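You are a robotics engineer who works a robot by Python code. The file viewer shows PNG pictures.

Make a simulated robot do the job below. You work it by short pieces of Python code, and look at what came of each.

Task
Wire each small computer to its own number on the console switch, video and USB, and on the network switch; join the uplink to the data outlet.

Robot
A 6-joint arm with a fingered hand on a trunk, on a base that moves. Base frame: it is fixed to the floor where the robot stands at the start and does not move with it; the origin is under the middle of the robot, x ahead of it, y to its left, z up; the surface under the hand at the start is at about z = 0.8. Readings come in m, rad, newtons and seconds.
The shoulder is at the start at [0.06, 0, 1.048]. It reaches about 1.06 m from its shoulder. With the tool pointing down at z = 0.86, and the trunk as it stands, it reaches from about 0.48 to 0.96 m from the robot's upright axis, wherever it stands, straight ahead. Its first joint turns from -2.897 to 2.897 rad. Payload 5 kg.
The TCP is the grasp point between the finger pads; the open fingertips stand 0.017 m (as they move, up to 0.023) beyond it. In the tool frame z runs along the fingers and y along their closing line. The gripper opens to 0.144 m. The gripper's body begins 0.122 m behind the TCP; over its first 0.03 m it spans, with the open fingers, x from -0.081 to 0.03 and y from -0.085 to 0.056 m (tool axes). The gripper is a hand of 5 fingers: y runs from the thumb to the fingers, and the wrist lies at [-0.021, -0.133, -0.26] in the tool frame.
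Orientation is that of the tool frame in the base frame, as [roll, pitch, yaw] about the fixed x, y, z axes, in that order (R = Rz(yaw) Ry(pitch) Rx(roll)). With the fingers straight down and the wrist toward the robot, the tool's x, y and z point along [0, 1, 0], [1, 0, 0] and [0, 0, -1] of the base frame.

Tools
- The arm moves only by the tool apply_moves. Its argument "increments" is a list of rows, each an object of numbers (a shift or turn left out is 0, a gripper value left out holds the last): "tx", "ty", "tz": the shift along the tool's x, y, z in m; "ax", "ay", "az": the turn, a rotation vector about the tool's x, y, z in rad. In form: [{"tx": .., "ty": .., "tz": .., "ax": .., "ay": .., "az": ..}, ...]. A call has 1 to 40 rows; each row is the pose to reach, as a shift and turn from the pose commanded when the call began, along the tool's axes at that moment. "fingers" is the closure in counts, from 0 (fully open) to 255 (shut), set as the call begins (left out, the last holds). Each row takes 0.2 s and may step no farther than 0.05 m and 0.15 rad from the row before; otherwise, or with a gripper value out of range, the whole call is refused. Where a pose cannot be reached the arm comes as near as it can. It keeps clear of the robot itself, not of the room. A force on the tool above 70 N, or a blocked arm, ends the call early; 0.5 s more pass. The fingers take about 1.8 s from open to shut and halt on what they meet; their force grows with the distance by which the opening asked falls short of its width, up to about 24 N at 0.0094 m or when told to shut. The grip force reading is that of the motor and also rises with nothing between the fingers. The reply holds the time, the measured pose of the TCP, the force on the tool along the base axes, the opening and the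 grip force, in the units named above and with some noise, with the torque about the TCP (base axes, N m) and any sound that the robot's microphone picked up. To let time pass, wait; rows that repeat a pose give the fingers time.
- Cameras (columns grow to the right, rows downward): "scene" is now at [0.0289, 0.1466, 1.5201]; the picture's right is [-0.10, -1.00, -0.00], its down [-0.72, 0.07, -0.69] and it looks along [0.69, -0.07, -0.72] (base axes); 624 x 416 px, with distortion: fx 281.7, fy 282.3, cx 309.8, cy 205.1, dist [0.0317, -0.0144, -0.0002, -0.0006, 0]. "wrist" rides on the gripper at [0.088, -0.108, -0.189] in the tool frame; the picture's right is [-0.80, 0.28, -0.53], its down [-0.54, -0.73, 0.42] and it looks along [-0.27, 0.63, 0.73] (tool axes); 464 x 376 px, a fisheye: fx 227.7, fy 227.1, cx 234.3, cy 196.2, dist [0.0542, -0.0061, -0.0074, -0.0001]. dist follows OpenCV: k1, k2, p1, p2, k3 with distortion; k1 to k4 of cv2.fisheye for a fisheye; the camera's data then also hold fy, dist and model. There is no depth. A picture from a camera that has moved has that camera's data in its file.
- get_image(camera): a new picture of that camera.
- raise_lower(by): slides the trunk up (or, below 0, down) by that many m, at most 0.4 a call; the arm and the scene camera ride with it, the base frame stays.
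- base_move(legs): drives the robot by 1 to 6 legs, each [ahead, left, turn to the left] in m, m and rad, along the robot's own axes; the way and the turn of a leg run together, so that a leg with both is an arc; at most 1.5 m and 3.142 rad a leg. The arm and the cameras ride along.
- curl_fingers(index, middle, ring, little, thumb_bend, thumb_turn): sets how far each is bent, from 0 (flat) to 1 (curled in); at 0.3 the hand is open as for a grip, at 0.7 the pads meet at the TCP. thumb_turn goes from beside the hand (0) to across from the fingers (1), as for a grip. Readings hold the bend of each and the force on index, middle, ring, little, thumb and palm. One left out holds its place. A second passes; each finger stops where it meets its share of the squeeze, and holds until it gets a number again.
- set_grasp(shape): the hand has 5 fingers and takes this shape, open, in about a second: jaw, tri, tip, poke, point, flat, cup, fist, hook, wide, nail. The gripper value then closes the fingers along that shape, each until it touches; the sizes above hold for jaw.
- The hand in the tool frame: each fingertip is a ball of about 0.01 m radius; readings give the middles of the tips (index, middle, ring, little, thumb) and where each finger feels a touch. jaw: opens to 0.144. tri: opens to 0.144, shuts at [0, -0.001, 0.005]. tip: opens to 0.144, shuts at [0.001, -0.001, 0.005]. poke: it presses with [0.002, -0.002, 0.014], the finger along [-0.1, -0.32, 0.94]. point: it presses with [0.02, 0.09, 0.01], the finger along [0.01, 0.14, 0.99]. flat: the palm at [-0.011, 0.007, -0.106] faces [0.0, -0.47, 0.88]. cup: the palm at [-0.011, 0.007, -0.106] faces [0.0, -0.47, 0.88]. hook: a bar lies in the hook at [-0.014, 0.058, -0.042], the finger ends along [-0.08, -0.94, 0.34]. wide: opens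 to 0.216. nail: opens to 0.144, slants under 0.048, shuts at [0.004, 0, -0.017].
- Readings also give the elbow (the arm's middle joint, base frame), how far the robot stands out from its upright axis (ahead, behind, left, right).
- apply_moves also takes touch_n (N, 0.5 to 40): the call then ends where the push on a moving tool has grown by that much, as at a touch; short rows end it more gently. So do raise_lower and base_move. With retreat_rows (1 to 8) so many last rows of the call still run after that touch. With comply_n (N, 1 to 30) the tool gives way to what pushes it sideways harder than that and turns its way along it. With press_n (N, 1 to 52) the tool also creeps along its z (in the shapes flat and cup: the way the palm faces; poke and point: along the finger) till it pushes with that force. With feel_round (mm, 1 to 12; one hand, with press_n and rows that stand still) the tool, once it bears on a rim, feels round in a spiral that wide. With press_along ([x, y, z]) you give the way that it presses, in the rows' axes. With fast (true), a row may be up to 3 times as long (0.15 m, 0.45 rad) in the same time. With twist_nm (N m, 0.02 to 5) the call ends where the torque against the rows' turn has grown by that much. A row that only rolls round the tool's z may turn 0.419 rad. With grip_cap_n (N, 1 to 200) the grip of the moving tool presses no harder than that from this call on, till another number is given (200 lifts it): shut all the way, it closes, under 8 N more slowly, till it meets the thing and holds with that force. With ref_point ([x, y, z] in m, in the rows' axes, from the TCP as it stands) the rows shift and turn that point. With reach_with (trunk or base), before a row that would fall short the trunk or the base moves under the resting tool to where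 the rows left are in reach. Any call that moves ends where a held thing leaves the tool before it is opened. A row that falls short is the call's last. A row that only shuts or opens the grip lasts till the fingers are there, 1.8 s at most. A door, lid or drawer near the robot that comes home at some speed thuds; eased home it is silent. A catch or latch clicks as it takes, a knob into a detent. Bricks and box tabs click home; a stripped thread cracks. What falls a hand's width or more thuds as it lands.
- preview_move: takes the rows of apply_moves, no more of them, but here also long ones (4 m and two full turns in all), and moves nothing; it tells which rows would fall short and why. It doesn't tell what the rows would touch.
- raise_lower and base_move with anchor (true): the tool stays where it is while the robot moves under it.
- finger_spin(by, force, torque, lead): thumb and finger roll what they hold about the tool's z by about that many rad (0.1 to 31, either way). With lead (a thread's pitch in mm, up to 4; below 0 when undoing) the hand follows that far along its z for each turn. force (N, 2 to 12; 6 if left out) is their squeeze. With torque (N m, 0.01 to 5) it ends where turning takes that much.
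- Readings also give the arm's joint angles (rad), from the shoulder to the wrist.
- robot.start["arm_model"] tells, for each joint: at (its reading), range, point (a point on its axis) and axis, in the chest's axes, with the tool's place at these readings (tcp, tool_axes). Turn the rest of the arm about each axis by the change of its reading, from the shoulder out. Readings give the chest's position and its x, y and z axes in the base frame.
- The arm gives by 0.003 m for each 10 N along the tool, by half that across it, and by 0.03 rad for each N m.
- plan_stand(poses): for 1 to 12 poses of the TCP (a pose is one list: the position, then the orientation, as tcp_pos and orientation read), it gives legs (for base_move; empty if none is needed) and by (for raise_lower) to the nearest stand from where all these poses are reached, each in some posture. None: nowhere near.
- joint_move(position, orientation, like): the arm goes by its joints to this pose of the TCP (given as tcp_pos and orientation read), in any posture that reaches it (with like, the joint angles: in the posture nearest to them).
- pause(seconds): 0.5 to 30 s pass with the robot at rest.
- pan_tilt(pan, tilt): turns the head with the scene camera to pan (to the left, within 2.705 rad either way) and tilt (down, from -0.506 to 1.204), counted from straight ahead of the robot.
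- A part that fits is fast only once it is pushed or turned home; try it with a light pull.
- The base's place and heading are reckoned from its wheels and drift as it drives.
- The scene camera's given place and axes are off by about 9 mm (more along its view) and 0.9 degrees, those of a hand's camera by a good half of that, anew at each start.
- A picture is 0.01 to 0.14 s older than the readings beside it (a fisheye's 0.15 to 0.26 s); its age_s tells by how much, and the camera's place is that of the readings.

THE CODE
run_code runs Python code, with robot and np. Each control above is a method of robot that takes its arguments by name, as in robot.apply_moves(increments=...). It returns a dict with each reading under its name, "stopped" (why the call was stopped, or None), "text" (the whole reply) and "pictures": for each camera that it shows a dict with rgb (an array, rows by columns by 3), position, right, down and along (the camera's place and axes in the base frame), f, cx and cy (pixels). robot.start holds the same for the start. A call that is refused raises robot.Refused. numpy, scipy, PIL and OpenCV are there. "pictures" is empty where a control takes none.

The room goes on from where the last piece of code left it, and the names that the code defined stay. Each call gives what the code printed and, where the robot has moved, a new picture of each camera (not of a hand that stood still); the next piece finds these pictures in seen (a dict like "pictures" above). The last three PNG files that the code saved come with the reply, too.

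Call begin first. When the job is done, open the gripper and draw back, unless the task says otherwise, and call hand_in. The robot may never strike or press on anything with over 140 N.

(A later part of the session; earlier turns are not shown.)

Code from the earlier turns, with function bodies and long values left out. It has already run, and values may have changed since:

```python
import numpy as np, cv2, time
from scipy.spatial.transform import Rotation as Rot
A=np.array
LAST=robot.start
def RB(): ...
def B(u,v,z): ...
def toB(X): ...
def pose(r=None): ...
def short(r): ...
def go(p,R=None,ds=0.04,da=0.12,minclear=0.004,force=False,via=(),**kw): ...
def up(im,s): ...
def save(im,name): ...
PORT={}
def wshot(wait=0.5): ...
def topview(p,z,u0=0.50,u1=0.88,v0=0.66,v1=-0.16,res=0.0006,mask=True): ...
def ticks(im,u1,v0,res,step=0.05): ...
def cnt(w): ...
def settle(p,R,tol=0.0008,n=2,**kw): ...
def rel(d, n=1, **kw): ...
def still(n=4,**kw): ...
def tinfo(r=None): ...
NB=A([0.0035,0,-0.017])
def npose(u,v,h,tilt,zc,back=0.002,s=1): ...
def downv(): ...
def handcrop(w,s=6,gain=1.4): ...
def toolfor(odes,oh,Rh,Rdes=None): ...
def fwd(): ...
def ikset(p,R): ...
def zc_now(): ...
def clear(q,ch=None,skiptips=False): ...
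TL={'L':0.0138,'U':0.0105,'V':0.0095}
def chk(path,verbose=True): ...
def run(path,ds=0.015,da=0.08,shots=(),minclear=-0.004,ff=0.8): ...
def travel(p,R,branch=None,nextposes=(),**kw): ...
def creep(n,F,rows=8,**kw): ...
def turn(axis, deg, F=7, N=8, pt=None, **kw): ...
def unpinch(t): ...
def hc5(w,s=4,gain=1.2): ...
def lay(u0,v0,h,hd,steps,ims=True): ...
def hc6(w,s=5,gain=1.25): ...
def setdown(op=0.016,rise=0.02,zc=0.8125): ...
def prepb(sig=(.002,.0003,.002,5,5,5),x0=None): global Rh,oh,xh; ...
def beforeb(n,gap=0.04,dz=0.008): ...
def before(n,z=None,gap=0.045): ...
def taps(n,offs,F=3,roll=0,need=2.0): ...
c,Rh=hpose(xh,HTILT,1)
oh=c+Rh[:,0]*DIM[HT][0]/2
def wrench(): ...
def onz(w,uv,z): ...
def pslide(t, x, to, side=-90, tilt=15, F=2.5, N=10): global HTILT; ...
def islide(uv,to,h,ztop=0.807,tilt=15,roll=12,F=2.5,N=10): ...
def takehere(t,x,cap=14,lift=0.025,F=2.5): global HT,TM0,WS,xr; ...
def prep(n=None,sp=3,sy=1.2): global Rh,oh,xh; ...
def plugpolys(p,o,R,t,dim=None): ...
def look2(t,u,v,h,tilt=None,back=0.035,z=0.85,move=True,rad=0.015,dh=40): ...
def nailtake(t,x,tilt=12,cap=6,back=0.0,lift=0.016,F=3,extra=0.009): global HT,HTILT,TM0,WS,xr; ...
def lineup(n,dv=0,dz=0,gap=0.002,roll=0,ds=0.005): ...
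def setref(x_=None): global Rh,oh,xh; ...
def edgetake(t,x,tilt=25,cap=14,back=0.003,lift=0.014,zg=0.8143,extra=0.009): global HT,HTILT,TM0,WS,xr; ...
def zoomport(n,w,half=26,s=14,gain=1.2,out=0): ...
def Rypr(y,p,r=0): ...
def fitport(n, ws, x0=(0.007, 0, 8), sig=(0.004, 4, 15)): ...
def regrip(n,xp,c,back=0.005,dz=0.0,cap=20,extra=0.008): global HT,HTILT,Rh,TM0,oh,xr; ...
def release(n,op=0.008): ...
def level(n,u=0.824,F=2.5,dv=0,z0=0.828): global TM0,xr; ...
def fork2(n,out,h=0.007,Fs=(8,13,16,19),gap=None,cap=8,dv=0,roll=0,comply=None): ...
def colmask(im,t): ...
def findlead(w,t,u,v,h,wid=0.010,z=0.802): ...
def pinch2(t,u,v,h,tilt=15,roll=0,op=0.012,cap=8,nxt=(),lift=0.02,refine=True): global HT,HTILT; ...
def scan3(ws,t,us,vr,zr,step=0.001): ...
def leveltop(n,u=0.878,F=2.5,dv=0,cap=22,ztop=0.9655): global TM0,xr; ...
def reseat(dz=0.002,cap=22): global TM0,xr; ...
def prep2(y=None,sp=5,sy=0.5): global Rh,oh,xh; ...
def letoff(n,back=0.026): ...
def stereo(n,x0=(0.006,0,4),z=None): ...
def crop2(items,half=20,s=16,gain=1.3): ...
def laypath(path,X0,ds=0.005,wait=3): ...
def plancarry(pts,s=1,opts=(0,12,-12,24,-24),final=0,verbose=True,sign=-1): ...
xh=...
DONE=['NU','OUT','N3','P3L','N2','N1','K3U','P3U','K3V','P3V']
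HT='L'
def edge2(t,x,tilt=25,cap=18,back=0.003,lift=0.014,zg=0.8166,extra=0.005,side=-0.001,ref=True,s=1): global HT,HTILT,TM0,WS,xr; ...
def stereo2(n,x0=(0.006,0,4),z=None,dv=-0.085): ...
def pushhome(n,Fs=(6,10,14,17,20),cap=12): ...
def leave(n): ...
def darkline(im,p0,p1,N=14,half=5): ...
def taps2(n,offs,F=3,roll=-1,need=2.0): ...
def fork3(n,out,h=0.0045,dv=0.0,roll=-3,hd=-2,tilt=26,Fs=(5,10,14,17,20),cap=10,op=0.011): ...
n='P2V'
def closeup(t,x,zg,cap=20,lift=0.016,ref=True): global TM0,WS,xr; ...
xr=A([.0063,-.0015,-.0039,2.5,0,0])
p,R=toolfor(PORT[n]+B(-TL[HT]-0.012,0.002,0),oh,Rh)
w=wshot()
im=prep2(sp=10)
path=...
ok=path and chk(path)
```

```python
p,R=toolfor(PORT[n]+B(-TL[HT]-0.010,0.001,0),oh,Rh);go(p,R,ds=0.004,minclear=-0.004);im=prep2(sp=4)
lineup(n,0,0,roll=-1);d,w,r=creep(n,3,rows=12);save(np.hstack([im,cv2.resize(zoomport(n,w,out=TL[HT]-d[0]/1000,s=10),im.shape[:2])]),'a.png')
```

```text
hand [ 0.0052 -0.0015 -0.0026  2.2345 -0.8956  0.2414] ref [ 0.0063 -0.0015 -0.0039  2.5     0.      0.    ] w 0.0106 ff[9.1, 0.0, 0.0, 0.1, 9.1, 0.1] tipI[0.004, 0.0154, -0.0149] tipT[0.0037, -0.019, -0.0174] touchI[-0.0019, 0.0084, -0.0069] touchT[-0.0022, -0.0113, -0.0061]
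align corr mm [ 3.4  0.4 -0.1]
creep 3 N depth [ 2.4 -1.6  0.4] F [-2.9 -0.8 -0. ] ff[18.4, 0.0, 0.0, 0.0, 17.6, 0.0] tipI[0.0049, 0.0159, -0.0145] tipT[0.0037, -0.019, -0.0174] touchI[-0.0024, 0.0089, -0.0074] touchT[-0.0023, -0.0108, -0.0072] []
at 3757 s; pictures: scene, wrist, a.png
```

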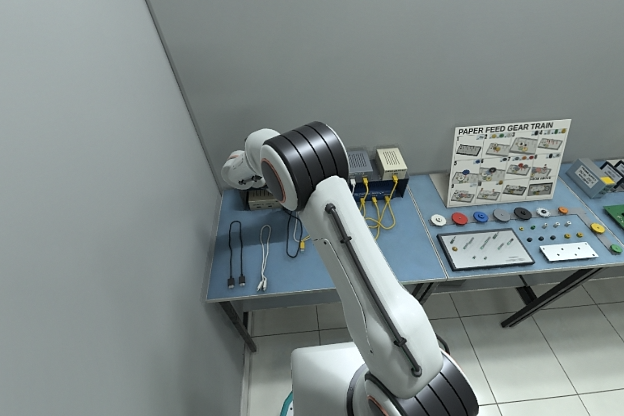

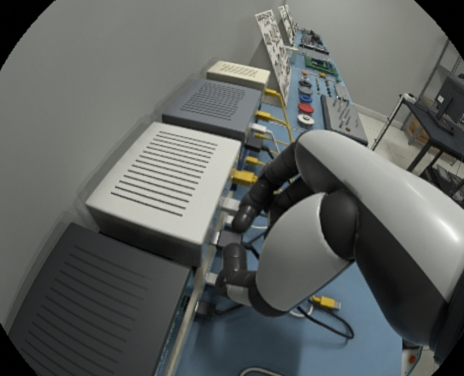

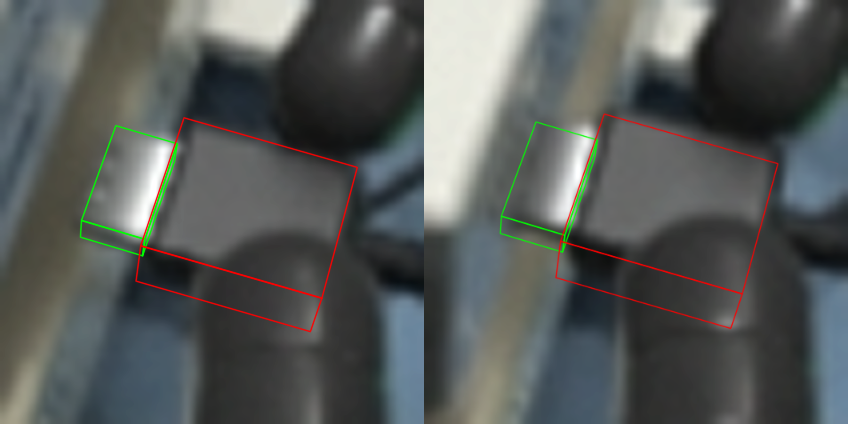

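```python
rel([0,0.0009,0]);d,w1,r=turn(0,-2,4.5);d,w2,r=turn(0,3,6);xp,c,im=fitport(n,[w2],x0=(0.005,0,0),sig=(.004,2,3))
save(np.hstack([zoomport(n,w1,out=xp[0],s=9)[:470,:470],im[:470,:470]]),'a.png')
```

```text
turn 0 -2 depth [2.8 0.4 0.3] F [-4.2 -0.2 -0.3] ff[18.0, 0.1, 0.0, 0.1, 17.8, 0.0] tipI[0.0049, 0.0159, -0.0145] tipT[0.0037, -0.019, -0.0174] touchI[-0.0026, 0.0092, -0.006] touchT[-0.0017, -0.0111, -0.0064] []
turn 0 3 depth [ 2.   0.1 -0.4] F [-6.7  0.3 -0.6] ff[17.8, 0.0, 0.1, 0.1, 18.3, 0.0] tipI[0.0049, 0.0159, -0.0145] tipT[0.0037, -0.019, -0.0174] touchI[-0.0011, 0.009, -0.0058] touchT[-0.0017, -0.0118, -0.0061] []
out 7.2 yaw 0.7 pitch -1.0 [0.1 0.7 1.2] centre [0.8441 0.3171 0.9321]
at 3763 s; pictures: scene, wrist, a.png
```

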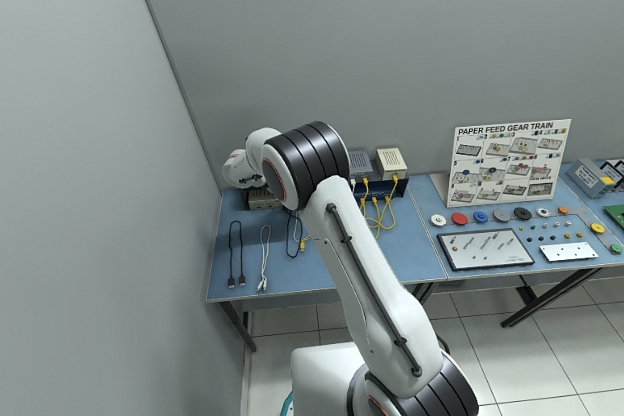

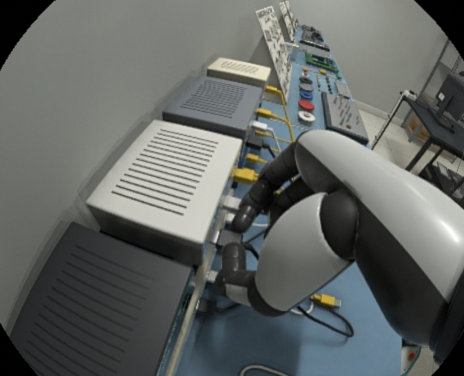

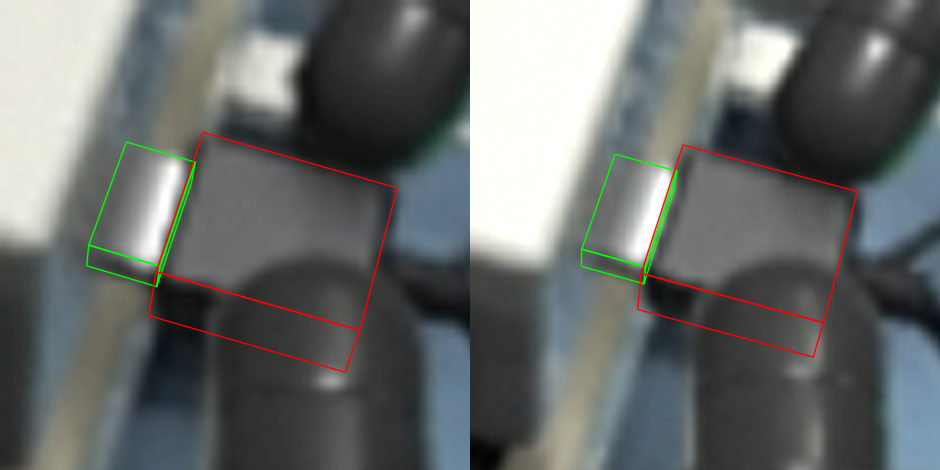

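```python
rel([0,0,-0.0006]);d,w1,r=turn(0,-5,5,N=10)
if d[0]<3.5: d,w1,r=turn(0,7,5,N=12)
xp,c,im=fitport(n,[w1],x0=(0.005,0,0),sig=(.004,2,3));save(im,'a.png');print(Rot.from_matrix(RB().T@pose()[1]@Rh).as_euler('ZYX',degrees=True))
```

```text
turn 0 -5 depth [ 3.7  0.2 -0.3] F [-4.7  1.6 -0.4] ff[17.4, 0.1, 0.0, 0.1, 18.8, 0.0] tipI[0.0055, 0.0162, -0.0141] tipT[0.0043, -0.018, -0.0178] touchI[-0.0011, 0.0101, -0.0059] touchT[-0.0018, -0.01, -0.0067] []
out 5.6 yaw 1.4 pitch -2.0 [0.2 0.9 1.3] centre [0.8457 0.3169 0.9324]
[-0.0085  0.0299 -4.8739]
at 3767 s; pictures: scene, wrist, a.png
```

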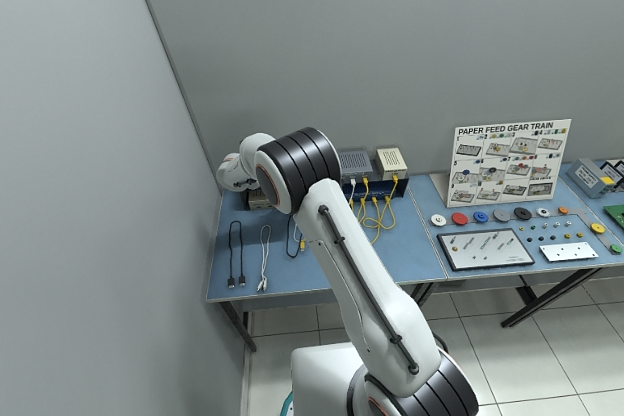

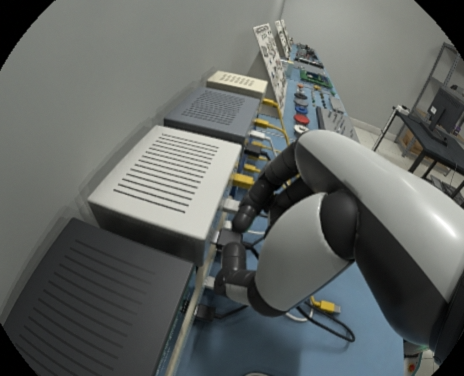

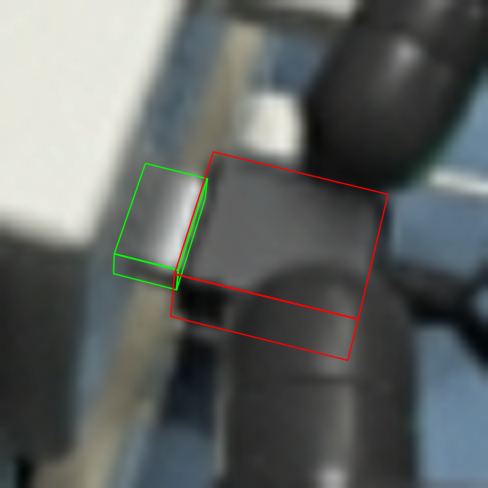

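```python
rel([0,0.0005,-0.0003]);d,w2,r=turn(0,2,7,N=6);d,w3,r=turn(0,-1.5,8,N=5);xp,c,im=fitport(n,[w3],x0=(0.005,0,0),sig=(.004,2,3))
if xp[0]<0.0058:
    xp,c,im0=letoff(n,back=0.03);xp,c,im,ws=stereo2(n);im=np.hstack([im0,im])
save(im,'a.png')
```

```text
turn 0 2 depth [ 3.7  0.5 -0.9] F [-6.7  0.4  0.3] ff[19.3, 0.0, 0.1, 0.1, 20.0, 0.1] tipI[0.0044, 0.0167, -0.015] tipT[0.0021, -0.0183, -0.0167] touchI[-0.0029, 0.009, -0.0055] touchT[-0.0018, -0.0116, -0.0061] []
turn 0 -1.5 depth [ 5.2  0.3 -0.9] F [-7.3  1.1 -0.1] ff[18.1, 0.0, 0.0, 0.0, 19.1, 0.0] tipI[0.0044, 0.0167, -0.015] tipT[0.0034, -0.0195, -0.0175] touchI[-0.0028, 0.009, -0.0058] touchT[-0.0019, -0.0114, -0.0071] []
out 5.5 yaw -1.2 pitch 0.9 [0.1 0.8 1.2] centre [0.8459 0.3177 0.9314]
F [-0.8  0.5 -0.3]
B[0.8435 0.3165 0.9285] F[-0.1 -0.3  0.2] w0.0185 ff0.1 st=None  ff[0.1, 0.0, 0.0, 0.0, 0.0, 0.0] tipI[0.0034, 0.0199, -0.0163] tipT[0.0032, -0.0191, -0.0177] touchINone touchTNone
out 6.0 yaw -4.1 pitch -0.1 [0.1 0.6 0.9] centre [0.8454 0.3186 0.9318]
out 6.4 yaw -2.4 pitch 3.0 [0.1 0.1 0.3] centre [0.845  0.3181 0.9307]
out 6.5 yaw -2.7 pitch 2.1 [0.1 0.1 0.4] centre [0.8449 0.3182 0.931 ]
off by 0.0044 0.006 time: 3782.3
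tcp_pos: [0.8672, 0.0882, 0.9682]
orientation: [3.049, -0.452, -0.276]
force: [0.5, 0.3, 0.1]
torque: [-0.01, 0.01, -0.03]
width: 0.0185
finger_force: 0.0
shape: nail
bend: [0.73, 0.93, 0.95, 0.96, 0.5, 1.0]
finger forces: [0.0, 0.0, 0.1, 0.0, 0.1, 0.0]
fingertips: [[0.0034, 0.0199, -0.
at 3782 s; pictures: scene, wrist, a.png
```

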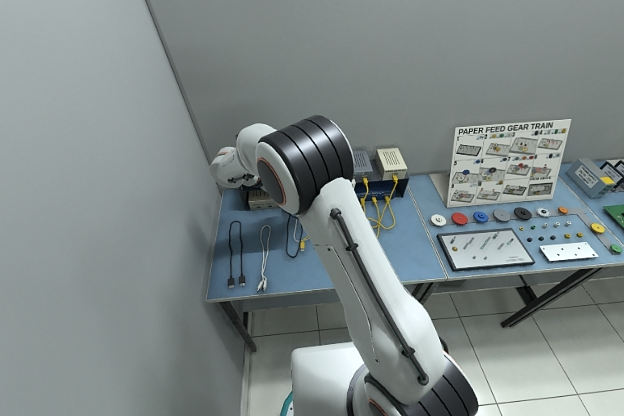

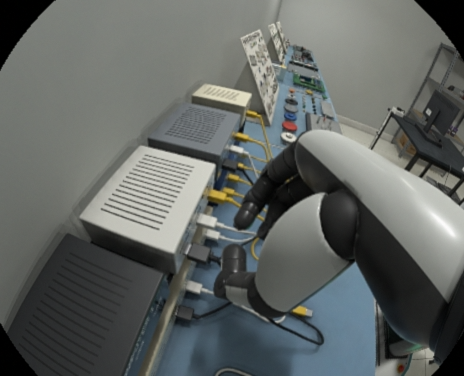

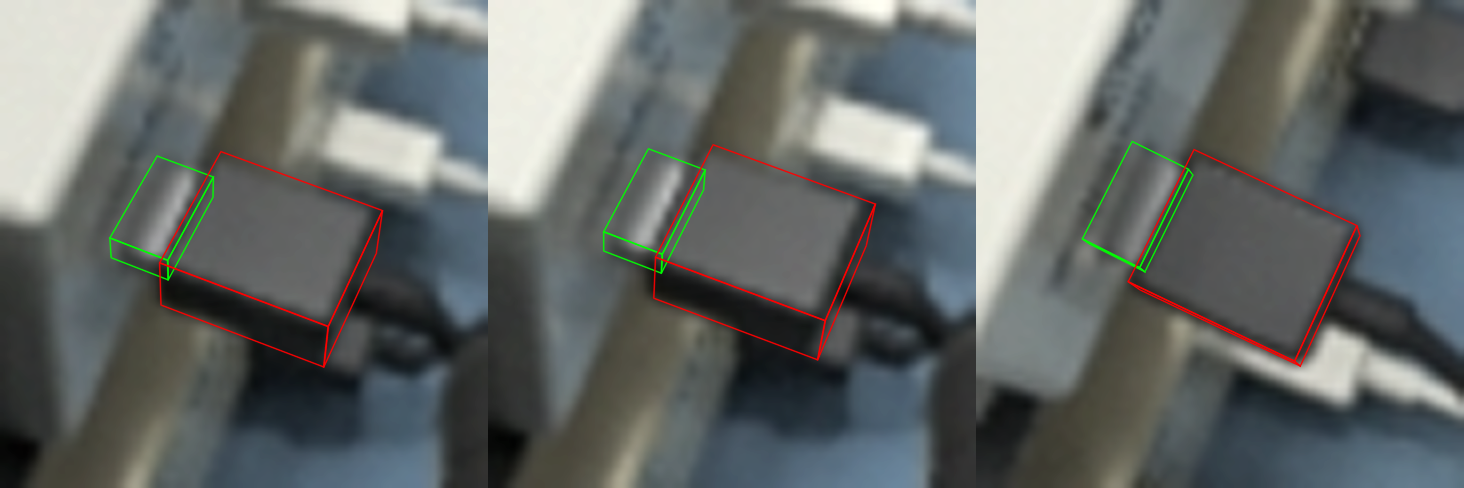

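```python
got,im=fork3(n,0.0062,h=0.0038,dv=0.0014,roll=-4,hd=-3);print(got);save(im,'a.png')
```

```text
at [-0.4  0.   3.4] B[0.8242 0.3158 0.9183] F[-0.1 -0.1 -0.3] w0.0103 ff0.0 st=None 
boot B[0.8234 0.3159 0.9184] F[-3.1 -0.2  0. ] w0.0001 ff5.2 st=None  ff[5.6, 0.0, 0.1, 0.0, 4.8, 0.1] tipI[0.0046, 0.0088, -0.0155] tipT[0.0032, -0.0107, -0.0169] touchI[0.006, 0.0032, -0.0102] touchT[0.0068, -0.0039, -0.0091]
5 ball-rear -20.5 dv 0.2 dz 1.5 [-4.2 -0.1  0.1] ff[12.0, 0.0, 0.1, 0.0, 10.0, 0.0] tipI[0.0063, 0.0083, -0.0139] tipT[0.0025, -0.0112, -0.0169] touchI[0.0054, 0.003, -0.0078] touchT[0.0051, -0.004, -0.0071] []
10 ball-rear -18.9 dv 0.8 dz 3.7 [-7.1 -0.   0.3] ff[12.0, 0.0, 0.0, 0.0, 11.3, 0.1] tipI[0.0063, 0.0083, -0.0139] tipT[0.0011, -0.0106, -0.0169] touchI[0.0031, 0.0032, -0.0074] touchT[0.0033, -0.0036, -0.0066] []
14 ball-rear -17.8 dv -1.4 dz 2.2 [-11.7  -0.1  -0.2] ff[15.5, 0.1, 0.1, 0.1, 11.6, 0.0] tipI[0.0063, 0.0083, -0.0139] tipT[0.0002, -0.0094, -0.016] touchI[0.0054, 0.0035, -0.0079] touchT[0.0035, -0.003, -0.0078] []
17 ball-rear -17.3 dv -1.5 dz 2.2 [-15.7  -1.    0. ] ff[21.7, 0.0, 0.0, 0.0, 11.7, 0.0] tipI[0.0063, 0.0083, -0.0139] tipT[0.0002, -0.0094, -0.016] touchI[0.0077, 0.0049, -0.0083] touchT[0.0026, -0.0031, -0.0076] []
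20 ball-rear -17.4 dv -1.0 dz 2.2 [-19.1  -1.2   0.3] ff[22.7, 0.1, 0.1, 0.0, 12.0, 0.0] tipI[0.0063, 0.0083, -0.0139] tipT[0.0002, -0.0094, -0.016] touchI[0.0061, 0.0057, -0.0079] touchT[0.0034, -0.0033, -0.0085] []
False
at 3800 s; pictures: scene, wrist, a.png
```

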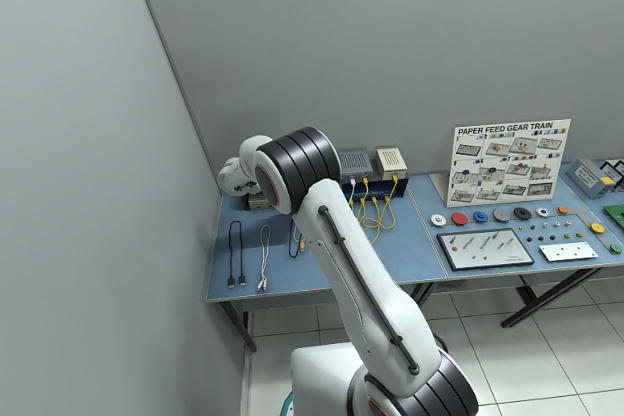

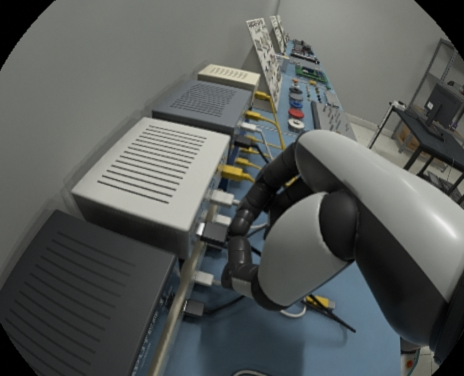

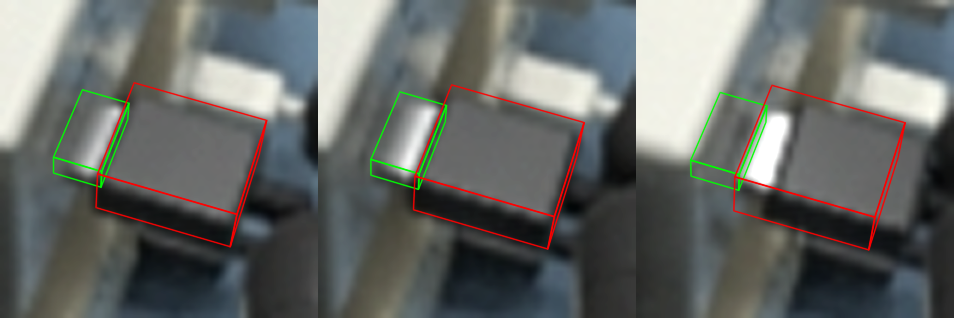

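```python
still(5,press_n=5,press_along=fwd());rel([0,0.0005,0.003],n=4);still(2);xp,c,im0=fitport(n,[wshot()],x0=(0.005,0,0),sig=(.004,2,5));print(toB(pose()[0]+pose()[1]@NB)-toB(PORT[n]),short(LAST))
got,im=pushhome(n,Fs=(10,14,17),cap=10);print(got);H=im.shape[0]
if got: im=np.hstack([im,cv2.resize(leave(n),(H,H))])
save(np.hstack([cv2.resize(im0,(H,H)),im]),'a.png')
```

```text
out 5.0 yaw -0.9 pitch 0.9 [0.1 0.4 0.6] centre [0.8464 0.3176 0.9314]
[-0.0402 -0.0004  0.0047] B[0.8264 0.3154 0.9196] F[-5.2 -0.1 -0.4] w0.0001 ff9.9 st=None 
10 ball-rear -17.7 dv -0.4 dz 5.0 [-8.4 -0.4 -0.4] ff[12.8, 0.1, 0.0, 0.0, 10.9, 0.0] tipI[0.0063, 0.0083, -0.0139] tipT[0.001, -0.0102, -0.0166] touchI[0.0041, 0.0032, -0.0066] touchT[0.0019, -0.003, -0.008] []
14 ball-rear -15.9 dv 0.2 dz 6.4 [-12.3  -0.7  -0.6] ff[16.5, 0.0, 0.0, 0.0, 11.0, 0.0] tipI[0.0063, 0.0083, -0.0139] tipT[0.0006, -0.0098, -0.0172] touchI[0.0053, 0.0039, -0.0064] touchT[0.002, -0.0033, -0.0079] []
17 ball-rear -13.5 dv -0.0 dz 5.6 [-12.8  -0.2   0.4] ff[18.6, 0.1, 0.0, 0.0, 12.1, 0.0] tipI[0.0063, 0.0083, -0.0139] tipT[0.0006, -0.0098, -0.0172] touchI[0.0062, 0.0041, -0.0067] touchT[0.0016, -0.0029, -0.008] ['heard: snap']
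True
ball-rear -13.5 []
out 0.8 yaw 1.8 pitch 2.7 [0.2 0.6 1. ] centre [0.8506 0.3169 0.9311]
at 3814 s; pictures: scene, wrist, a.png
```

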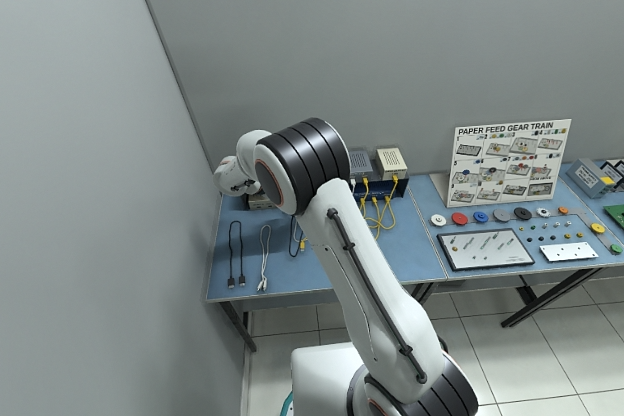

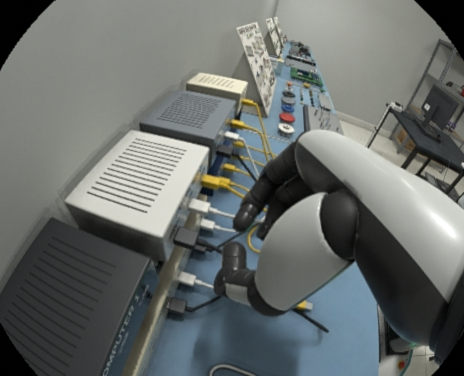

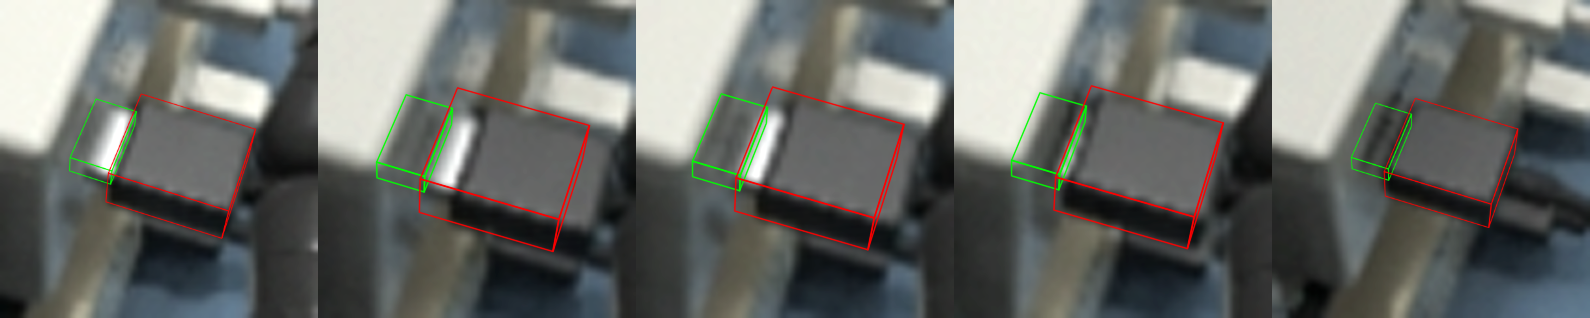

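```python
DONE.append('P2V');rel([-0.05,0.02,0.04],n=3)
travel(*npose(0.66,0.43,150,25,0.92,back=0),branch=-1,fingers=cnt(0.036));w=wshot();wS3=w
save(ticks(topview(w,0.805,0.49,0.88,0.64,0.20,0.0004),0.88,0.64,0.0004),'a.png'); print(LAST['joint angles'])
go(*npose(0.585,0.44,175,25,0.86,back=0));w=wshot();wS4=w
save(ticks(topview(w,0.805,0.50,0.66,0.60,0.38,0.0002),0.66,0.60,0.0002,0.02),'b.png')
```

```text
[-0.143, 0.663, 0.0, 1.829, -1.763, -1.014, 1.827]
at 3823 s; pictures: scene, wrist, a.png, b.png
```

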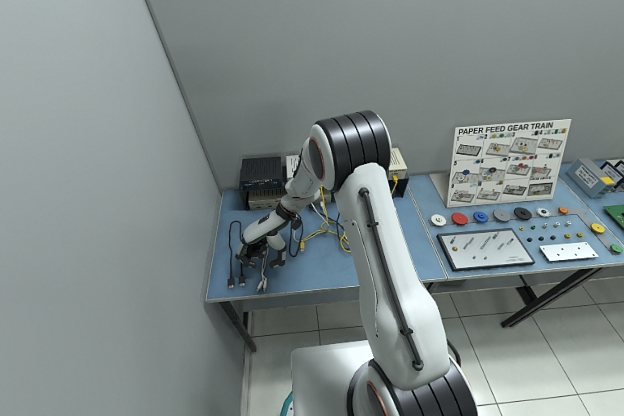

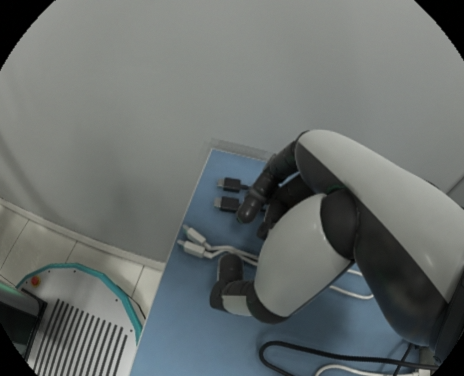

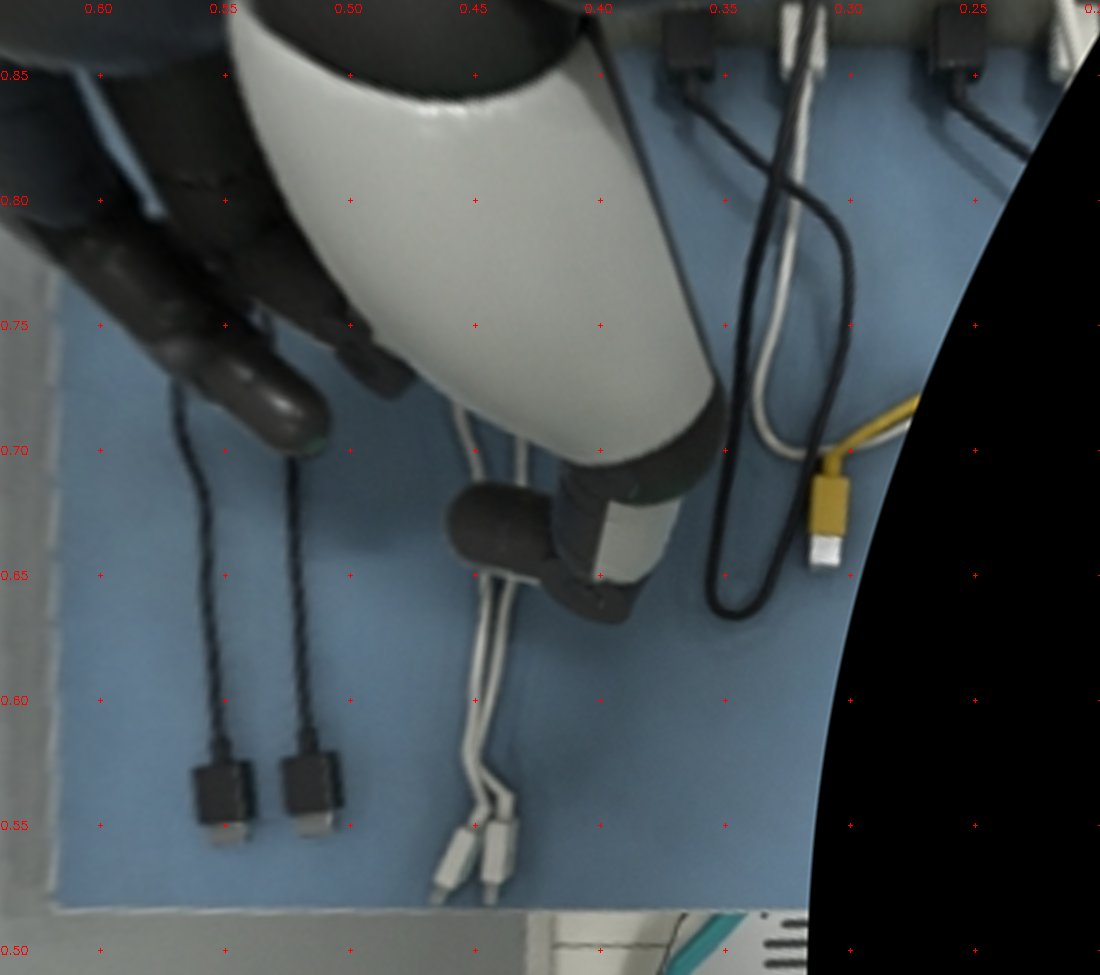

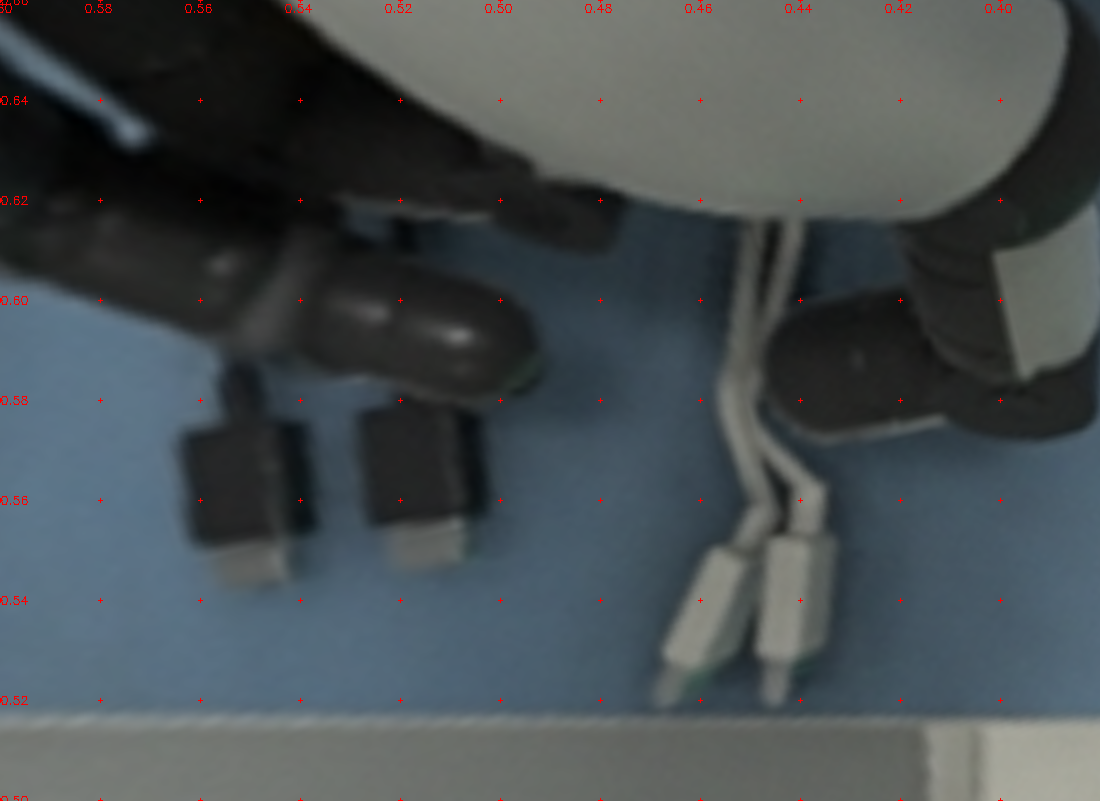

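```python
a=ticks(topview(wS4,0.816,0.50,0.60,0.50,0.40,0.00015),0.60,0.50,0.00015,0.01);b_=ticks(topview(wS3,0.816,0.50,0.60,0.50,0.40,0.00015),0.60,0.50,0.00015,0.01)
save(np.clip(np.hstack([a,b_])*1.3,0,255).astype(np.uint8),'a.png')
for z in (0.827,0.85): print([(np.round(q,2).tolist(),clear(q)) for q in ikset(*npose(0.54,0.443,90,25,z,back=0))])
```

```text
[([-0.57, 0.61, 0.0, 2.54, 0.31, -0.89, 0.9], (0.015701674425728795, 'table', 0))]
[]
at 3823 s; pictures: a.png
```

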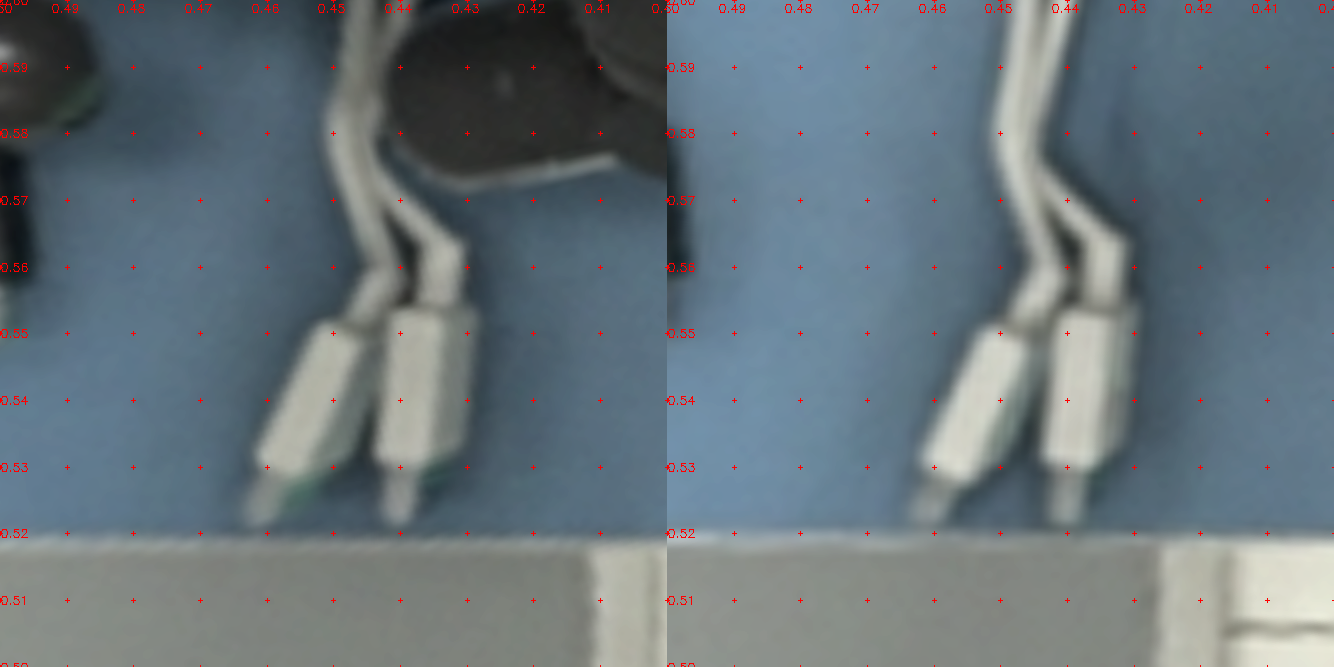

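```python
HTILT=14
p,R=npose(0.540,0.4332,262,14,0.86,back=0);print([(np.round(q,2).tolist(),clear(q)) for q in ikset(p,R)])
travel(p,R,branch=-1,fingers=255,grip_cap_n=3,nextposes=[npose(0.54,0.46,262,14,0.826,back=0)]);still(3)
p,R=npose(0.540,0.4332,262,14,0.833,back=0);go(p,R,ds=0.006);settle(p,R)
rel([0,0,-0.008],n=8,touch_n=1.0);still(3,press_n=1,press_along=downv());print('zc %.4f'%zc_now(),short(LAST),tinfo());w1=wshot()
if zc_now()>0.824:
    rel([0,-0.012,-0.0005],n=8);print(short(LAST));rel([0,0,0.025],n=4);w2=wshot()
    save(np.hstack([handcrop(w1,5),handcrop(w2,5),up(w2['rgb'][180:330,160:310],3)]),'a.png')
```

```text
[([-0.56, 0.89, 0.0, 1.53, -2.39, -1.64, 1.16], (0.048699632317577804, 'table', 0)), ([-0.56, 0.89, 0.0, 1.53, -0.23, 1.64, -2.97], (0.048700011568897486, 'table', 0))]
zc 0.8273 B[0.5414 0.4325 0.81  ] F[-0.   0.8  0.5] w0.0002 ff2.7 st=None  ff[0.0, 0.1, 0.0, 0.0, 0.0, 0.1] tipI[0.0058, 0.0077, -0.0156] tipT[0.003, -0.0117, -0.0178] touchINone touchTNone
B[0.5403 0.422  0.8083] F[-0.3  0.1 -0.4] w0.0002 ff2.8 st=None
at 3836 s; pictures: scene, wrist, a.png
```

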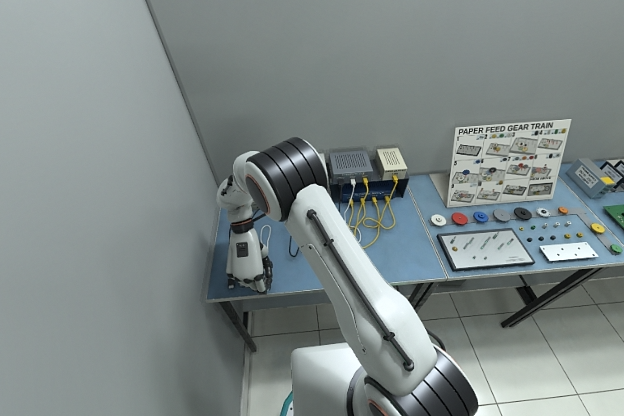

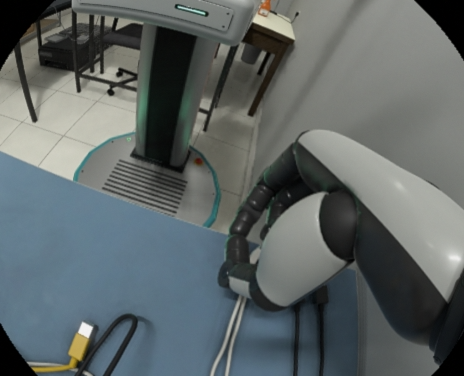

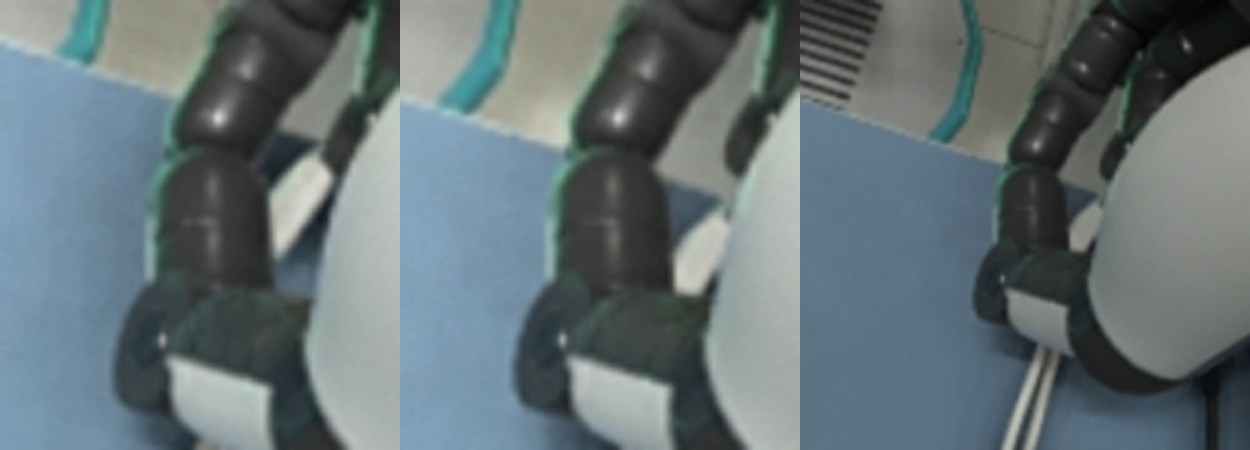

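```python
go(*npose(0.55,0.47,255,8,0.862,back=0),ds=0.02);w=wshot();print(clear(A(LAST['joint angles'])))
save(np.clip(ticks(topview(w,0.807,0.50,0.60,0.50,0.39,0.00015),0.60,0.50,0.00015,0.01)*1.2,0,255).astype(np.uint8),'a.png')
```

```text
(0.050091169745064903, 'table', 0)
at 3838 s; pictures: scene, wrist, a.png
```

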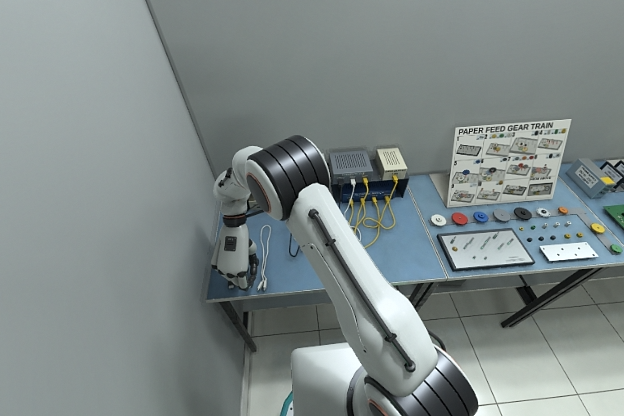

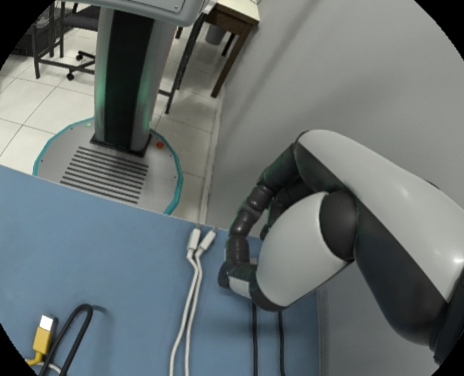

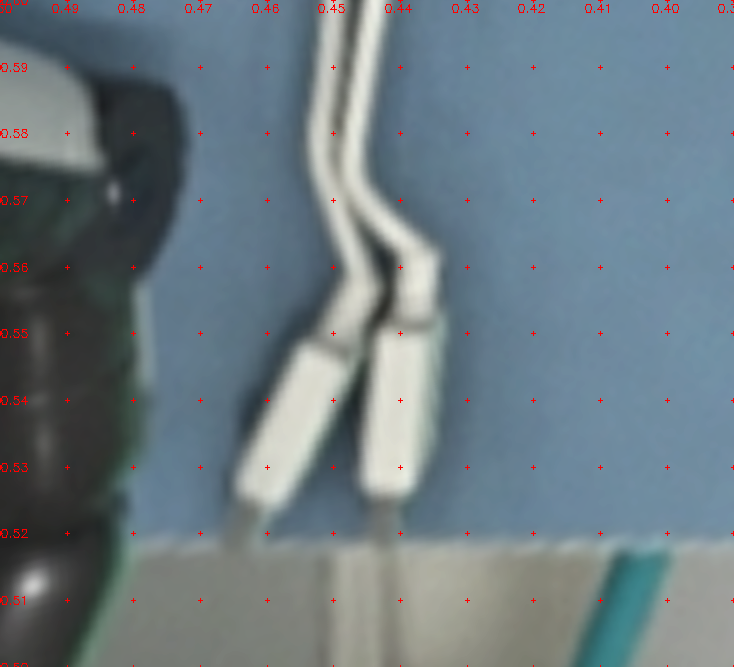

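```python
def topple(u,v,h,d,tilt=14,F=2):
    p,R=npose(u,v,h,tilt,0.85,back=0);go(p,R,ds=0.015)
    p,R=npose(u,v,h,tilt,0.831,back=0);go(p,R,ds=0.006);settle(p,R)
    r=still(8,press_n=F,press_along=downv());print('zc %.4f'%zc_now(),r['mean force'],tinfo())
    if zc_now()>0.823:
        rel([d[0],d[1],0],n=10,press_n=F,press_along=downv());print('zc %.4f'%zc_now(),short(LAST))
    rel([0,0,0.03],n=4)
topple(0.539,0.4345,262,(0,-0.011))
go(*npose(0.55,0.47,255,8,0.862,back=0),ds=0.02);w=wshot()
save(np.clip(ticks(topview(w,0.807,0.50,0.60,0.50,0.39,0.00015),0.60,0.50,0.00015,0.01)*1.2,0,255).astype(np.uint8),'a.png')
```

```text
zc 0.8268 [0.06, -0.02, -0.06] ff[0.0, 0.0, 0.1, 0.0, 0.0, 0.0] tipI[0.0058, 0.0077, -0.0156] tipT[0.003, -0.0117, -0.0178] touchINone touchTNone
zc 0.8240 B[0.5389 0.4228 0.8067] F[-0.6 -0.2  0.3] w0.0002 ff3.2 st=None
at 3848 s; pictures: scene, wrist, a.png
```

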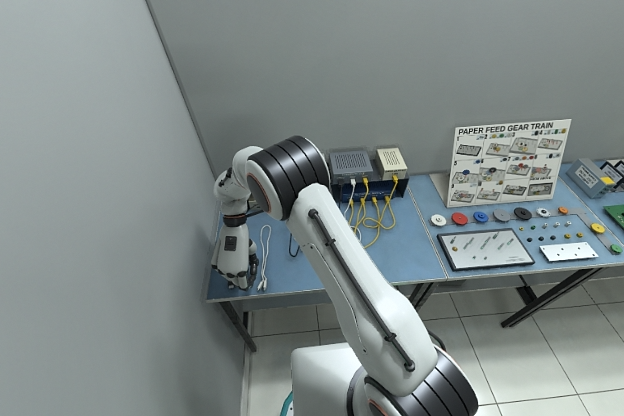

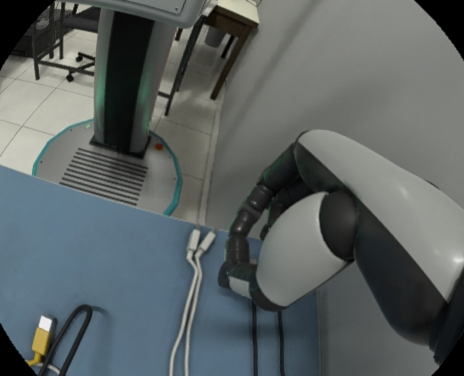

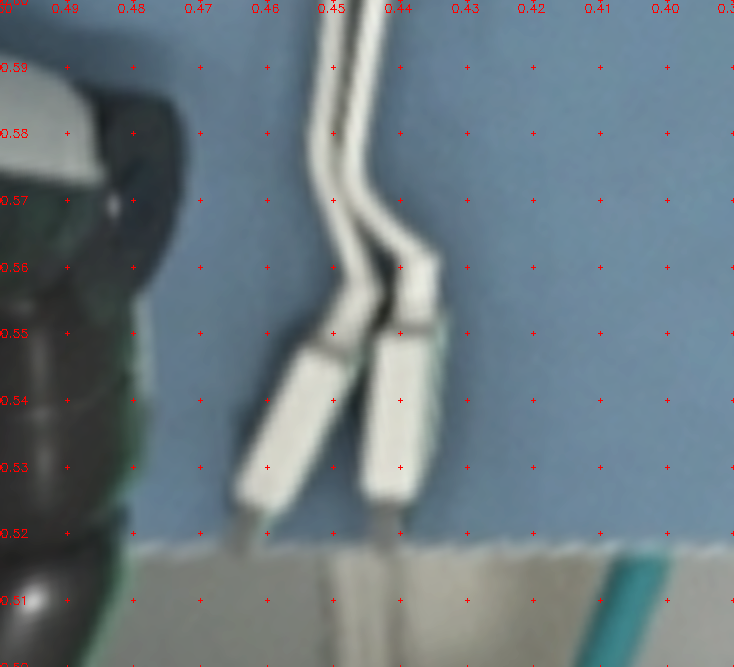

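```python
def topple(u,v,h,d,tilt=14,F=2):
    p,R=npose(u,v,h,tilt,0.85,back=0);go(p,R,ds=0.015)
    p,R=npose(u,v,h,tilt,0.829,back=0);go(p,R,ds=0.006);settle(p,R)
    for k in range(9):
        rel([0,0,-0.001]);r=still(3)
        if r['mean force'][2]>0.7: break
    print('zc %.4f'%zc_now(),r['mean force'],tinfo())
    if r['mean force'][2]>0.7:
        rel([d[0],d[1],-0.001],n=10);print('zc %.4f'%zc_now(),short(LAST))
    rel([0,0,0.03],n=4)
topple(0.539,0.436,262,(0,-0.012))
go(*npose(0.55,0.47,255,8,0.862,back=0),ds=0.02);w=wshot()
save(np.clip(ticks(topview(w,0.807,0.50,0.60,0.50,0.39,0.00015),0.60,0.50,0.00015,0.01)*1.2,0,255).astype(np.uint8),'a.png')
```

```text
zc 0.8261 [0.15, -0.17, 1.82] ff[0.1, 0.1, 0.0, 0.0, 0.0, 0.0] tipI[0.0058, 0.0077, -0.0156] tipT[0.0034, -0.0102, -0.018] touchINone touchTNone
zc 0.8253 B[0.539  0.4218 0.808 ] F[ 0.5 -1.  -0.2] w0.0002 ff3.2 st=None
at 3860 s; pictures: scene, wrist, a.png
```

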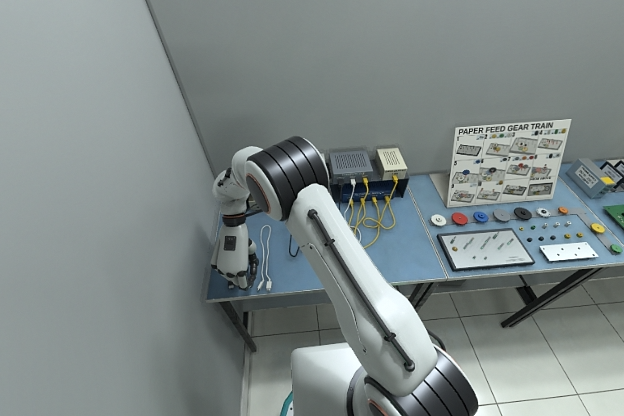

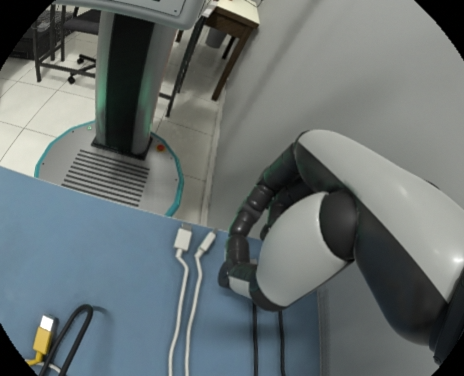

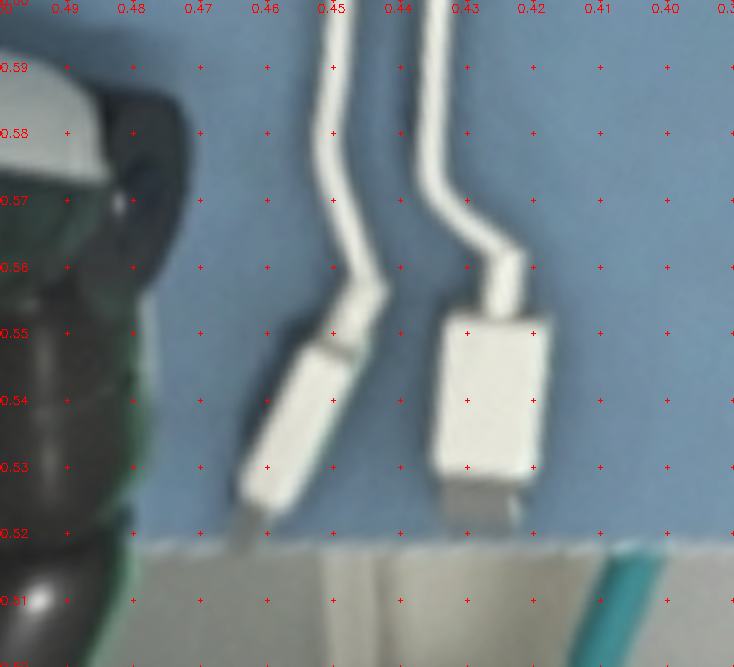

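```python
topple(0.5385,0.4512,247,(0.005,0.0115))
go(*npose(0.585,0.46,215,14,0.87,back=0),ds=0.02);w=wshot();wS5=w
save(np.clip(ticks(topview(w,0.807,0.50,0.62,0.58,0.39,0.0002),0.62,0.58,0.0002,0.02)*1.2,0,255).astype(np.uint8),'a.png')
```

```text
zc 0.8270 [-1.1, 0.11, 4.23] ff[0.0, 0.0, 0.0, 0.1, 0.0, 0.0] tipI[0.0042, 0.007, -0.0158] tipT[0.0034, -0.0102, -0.018] touchINone touchTNone
zc 0.8250 B[0.5432 0.462  0.8077] F[ 0.1 -0.3  3.5] w0.0002 ff2.8 st=None
at 3872 s; pictures: scene, wrist, a.png
```

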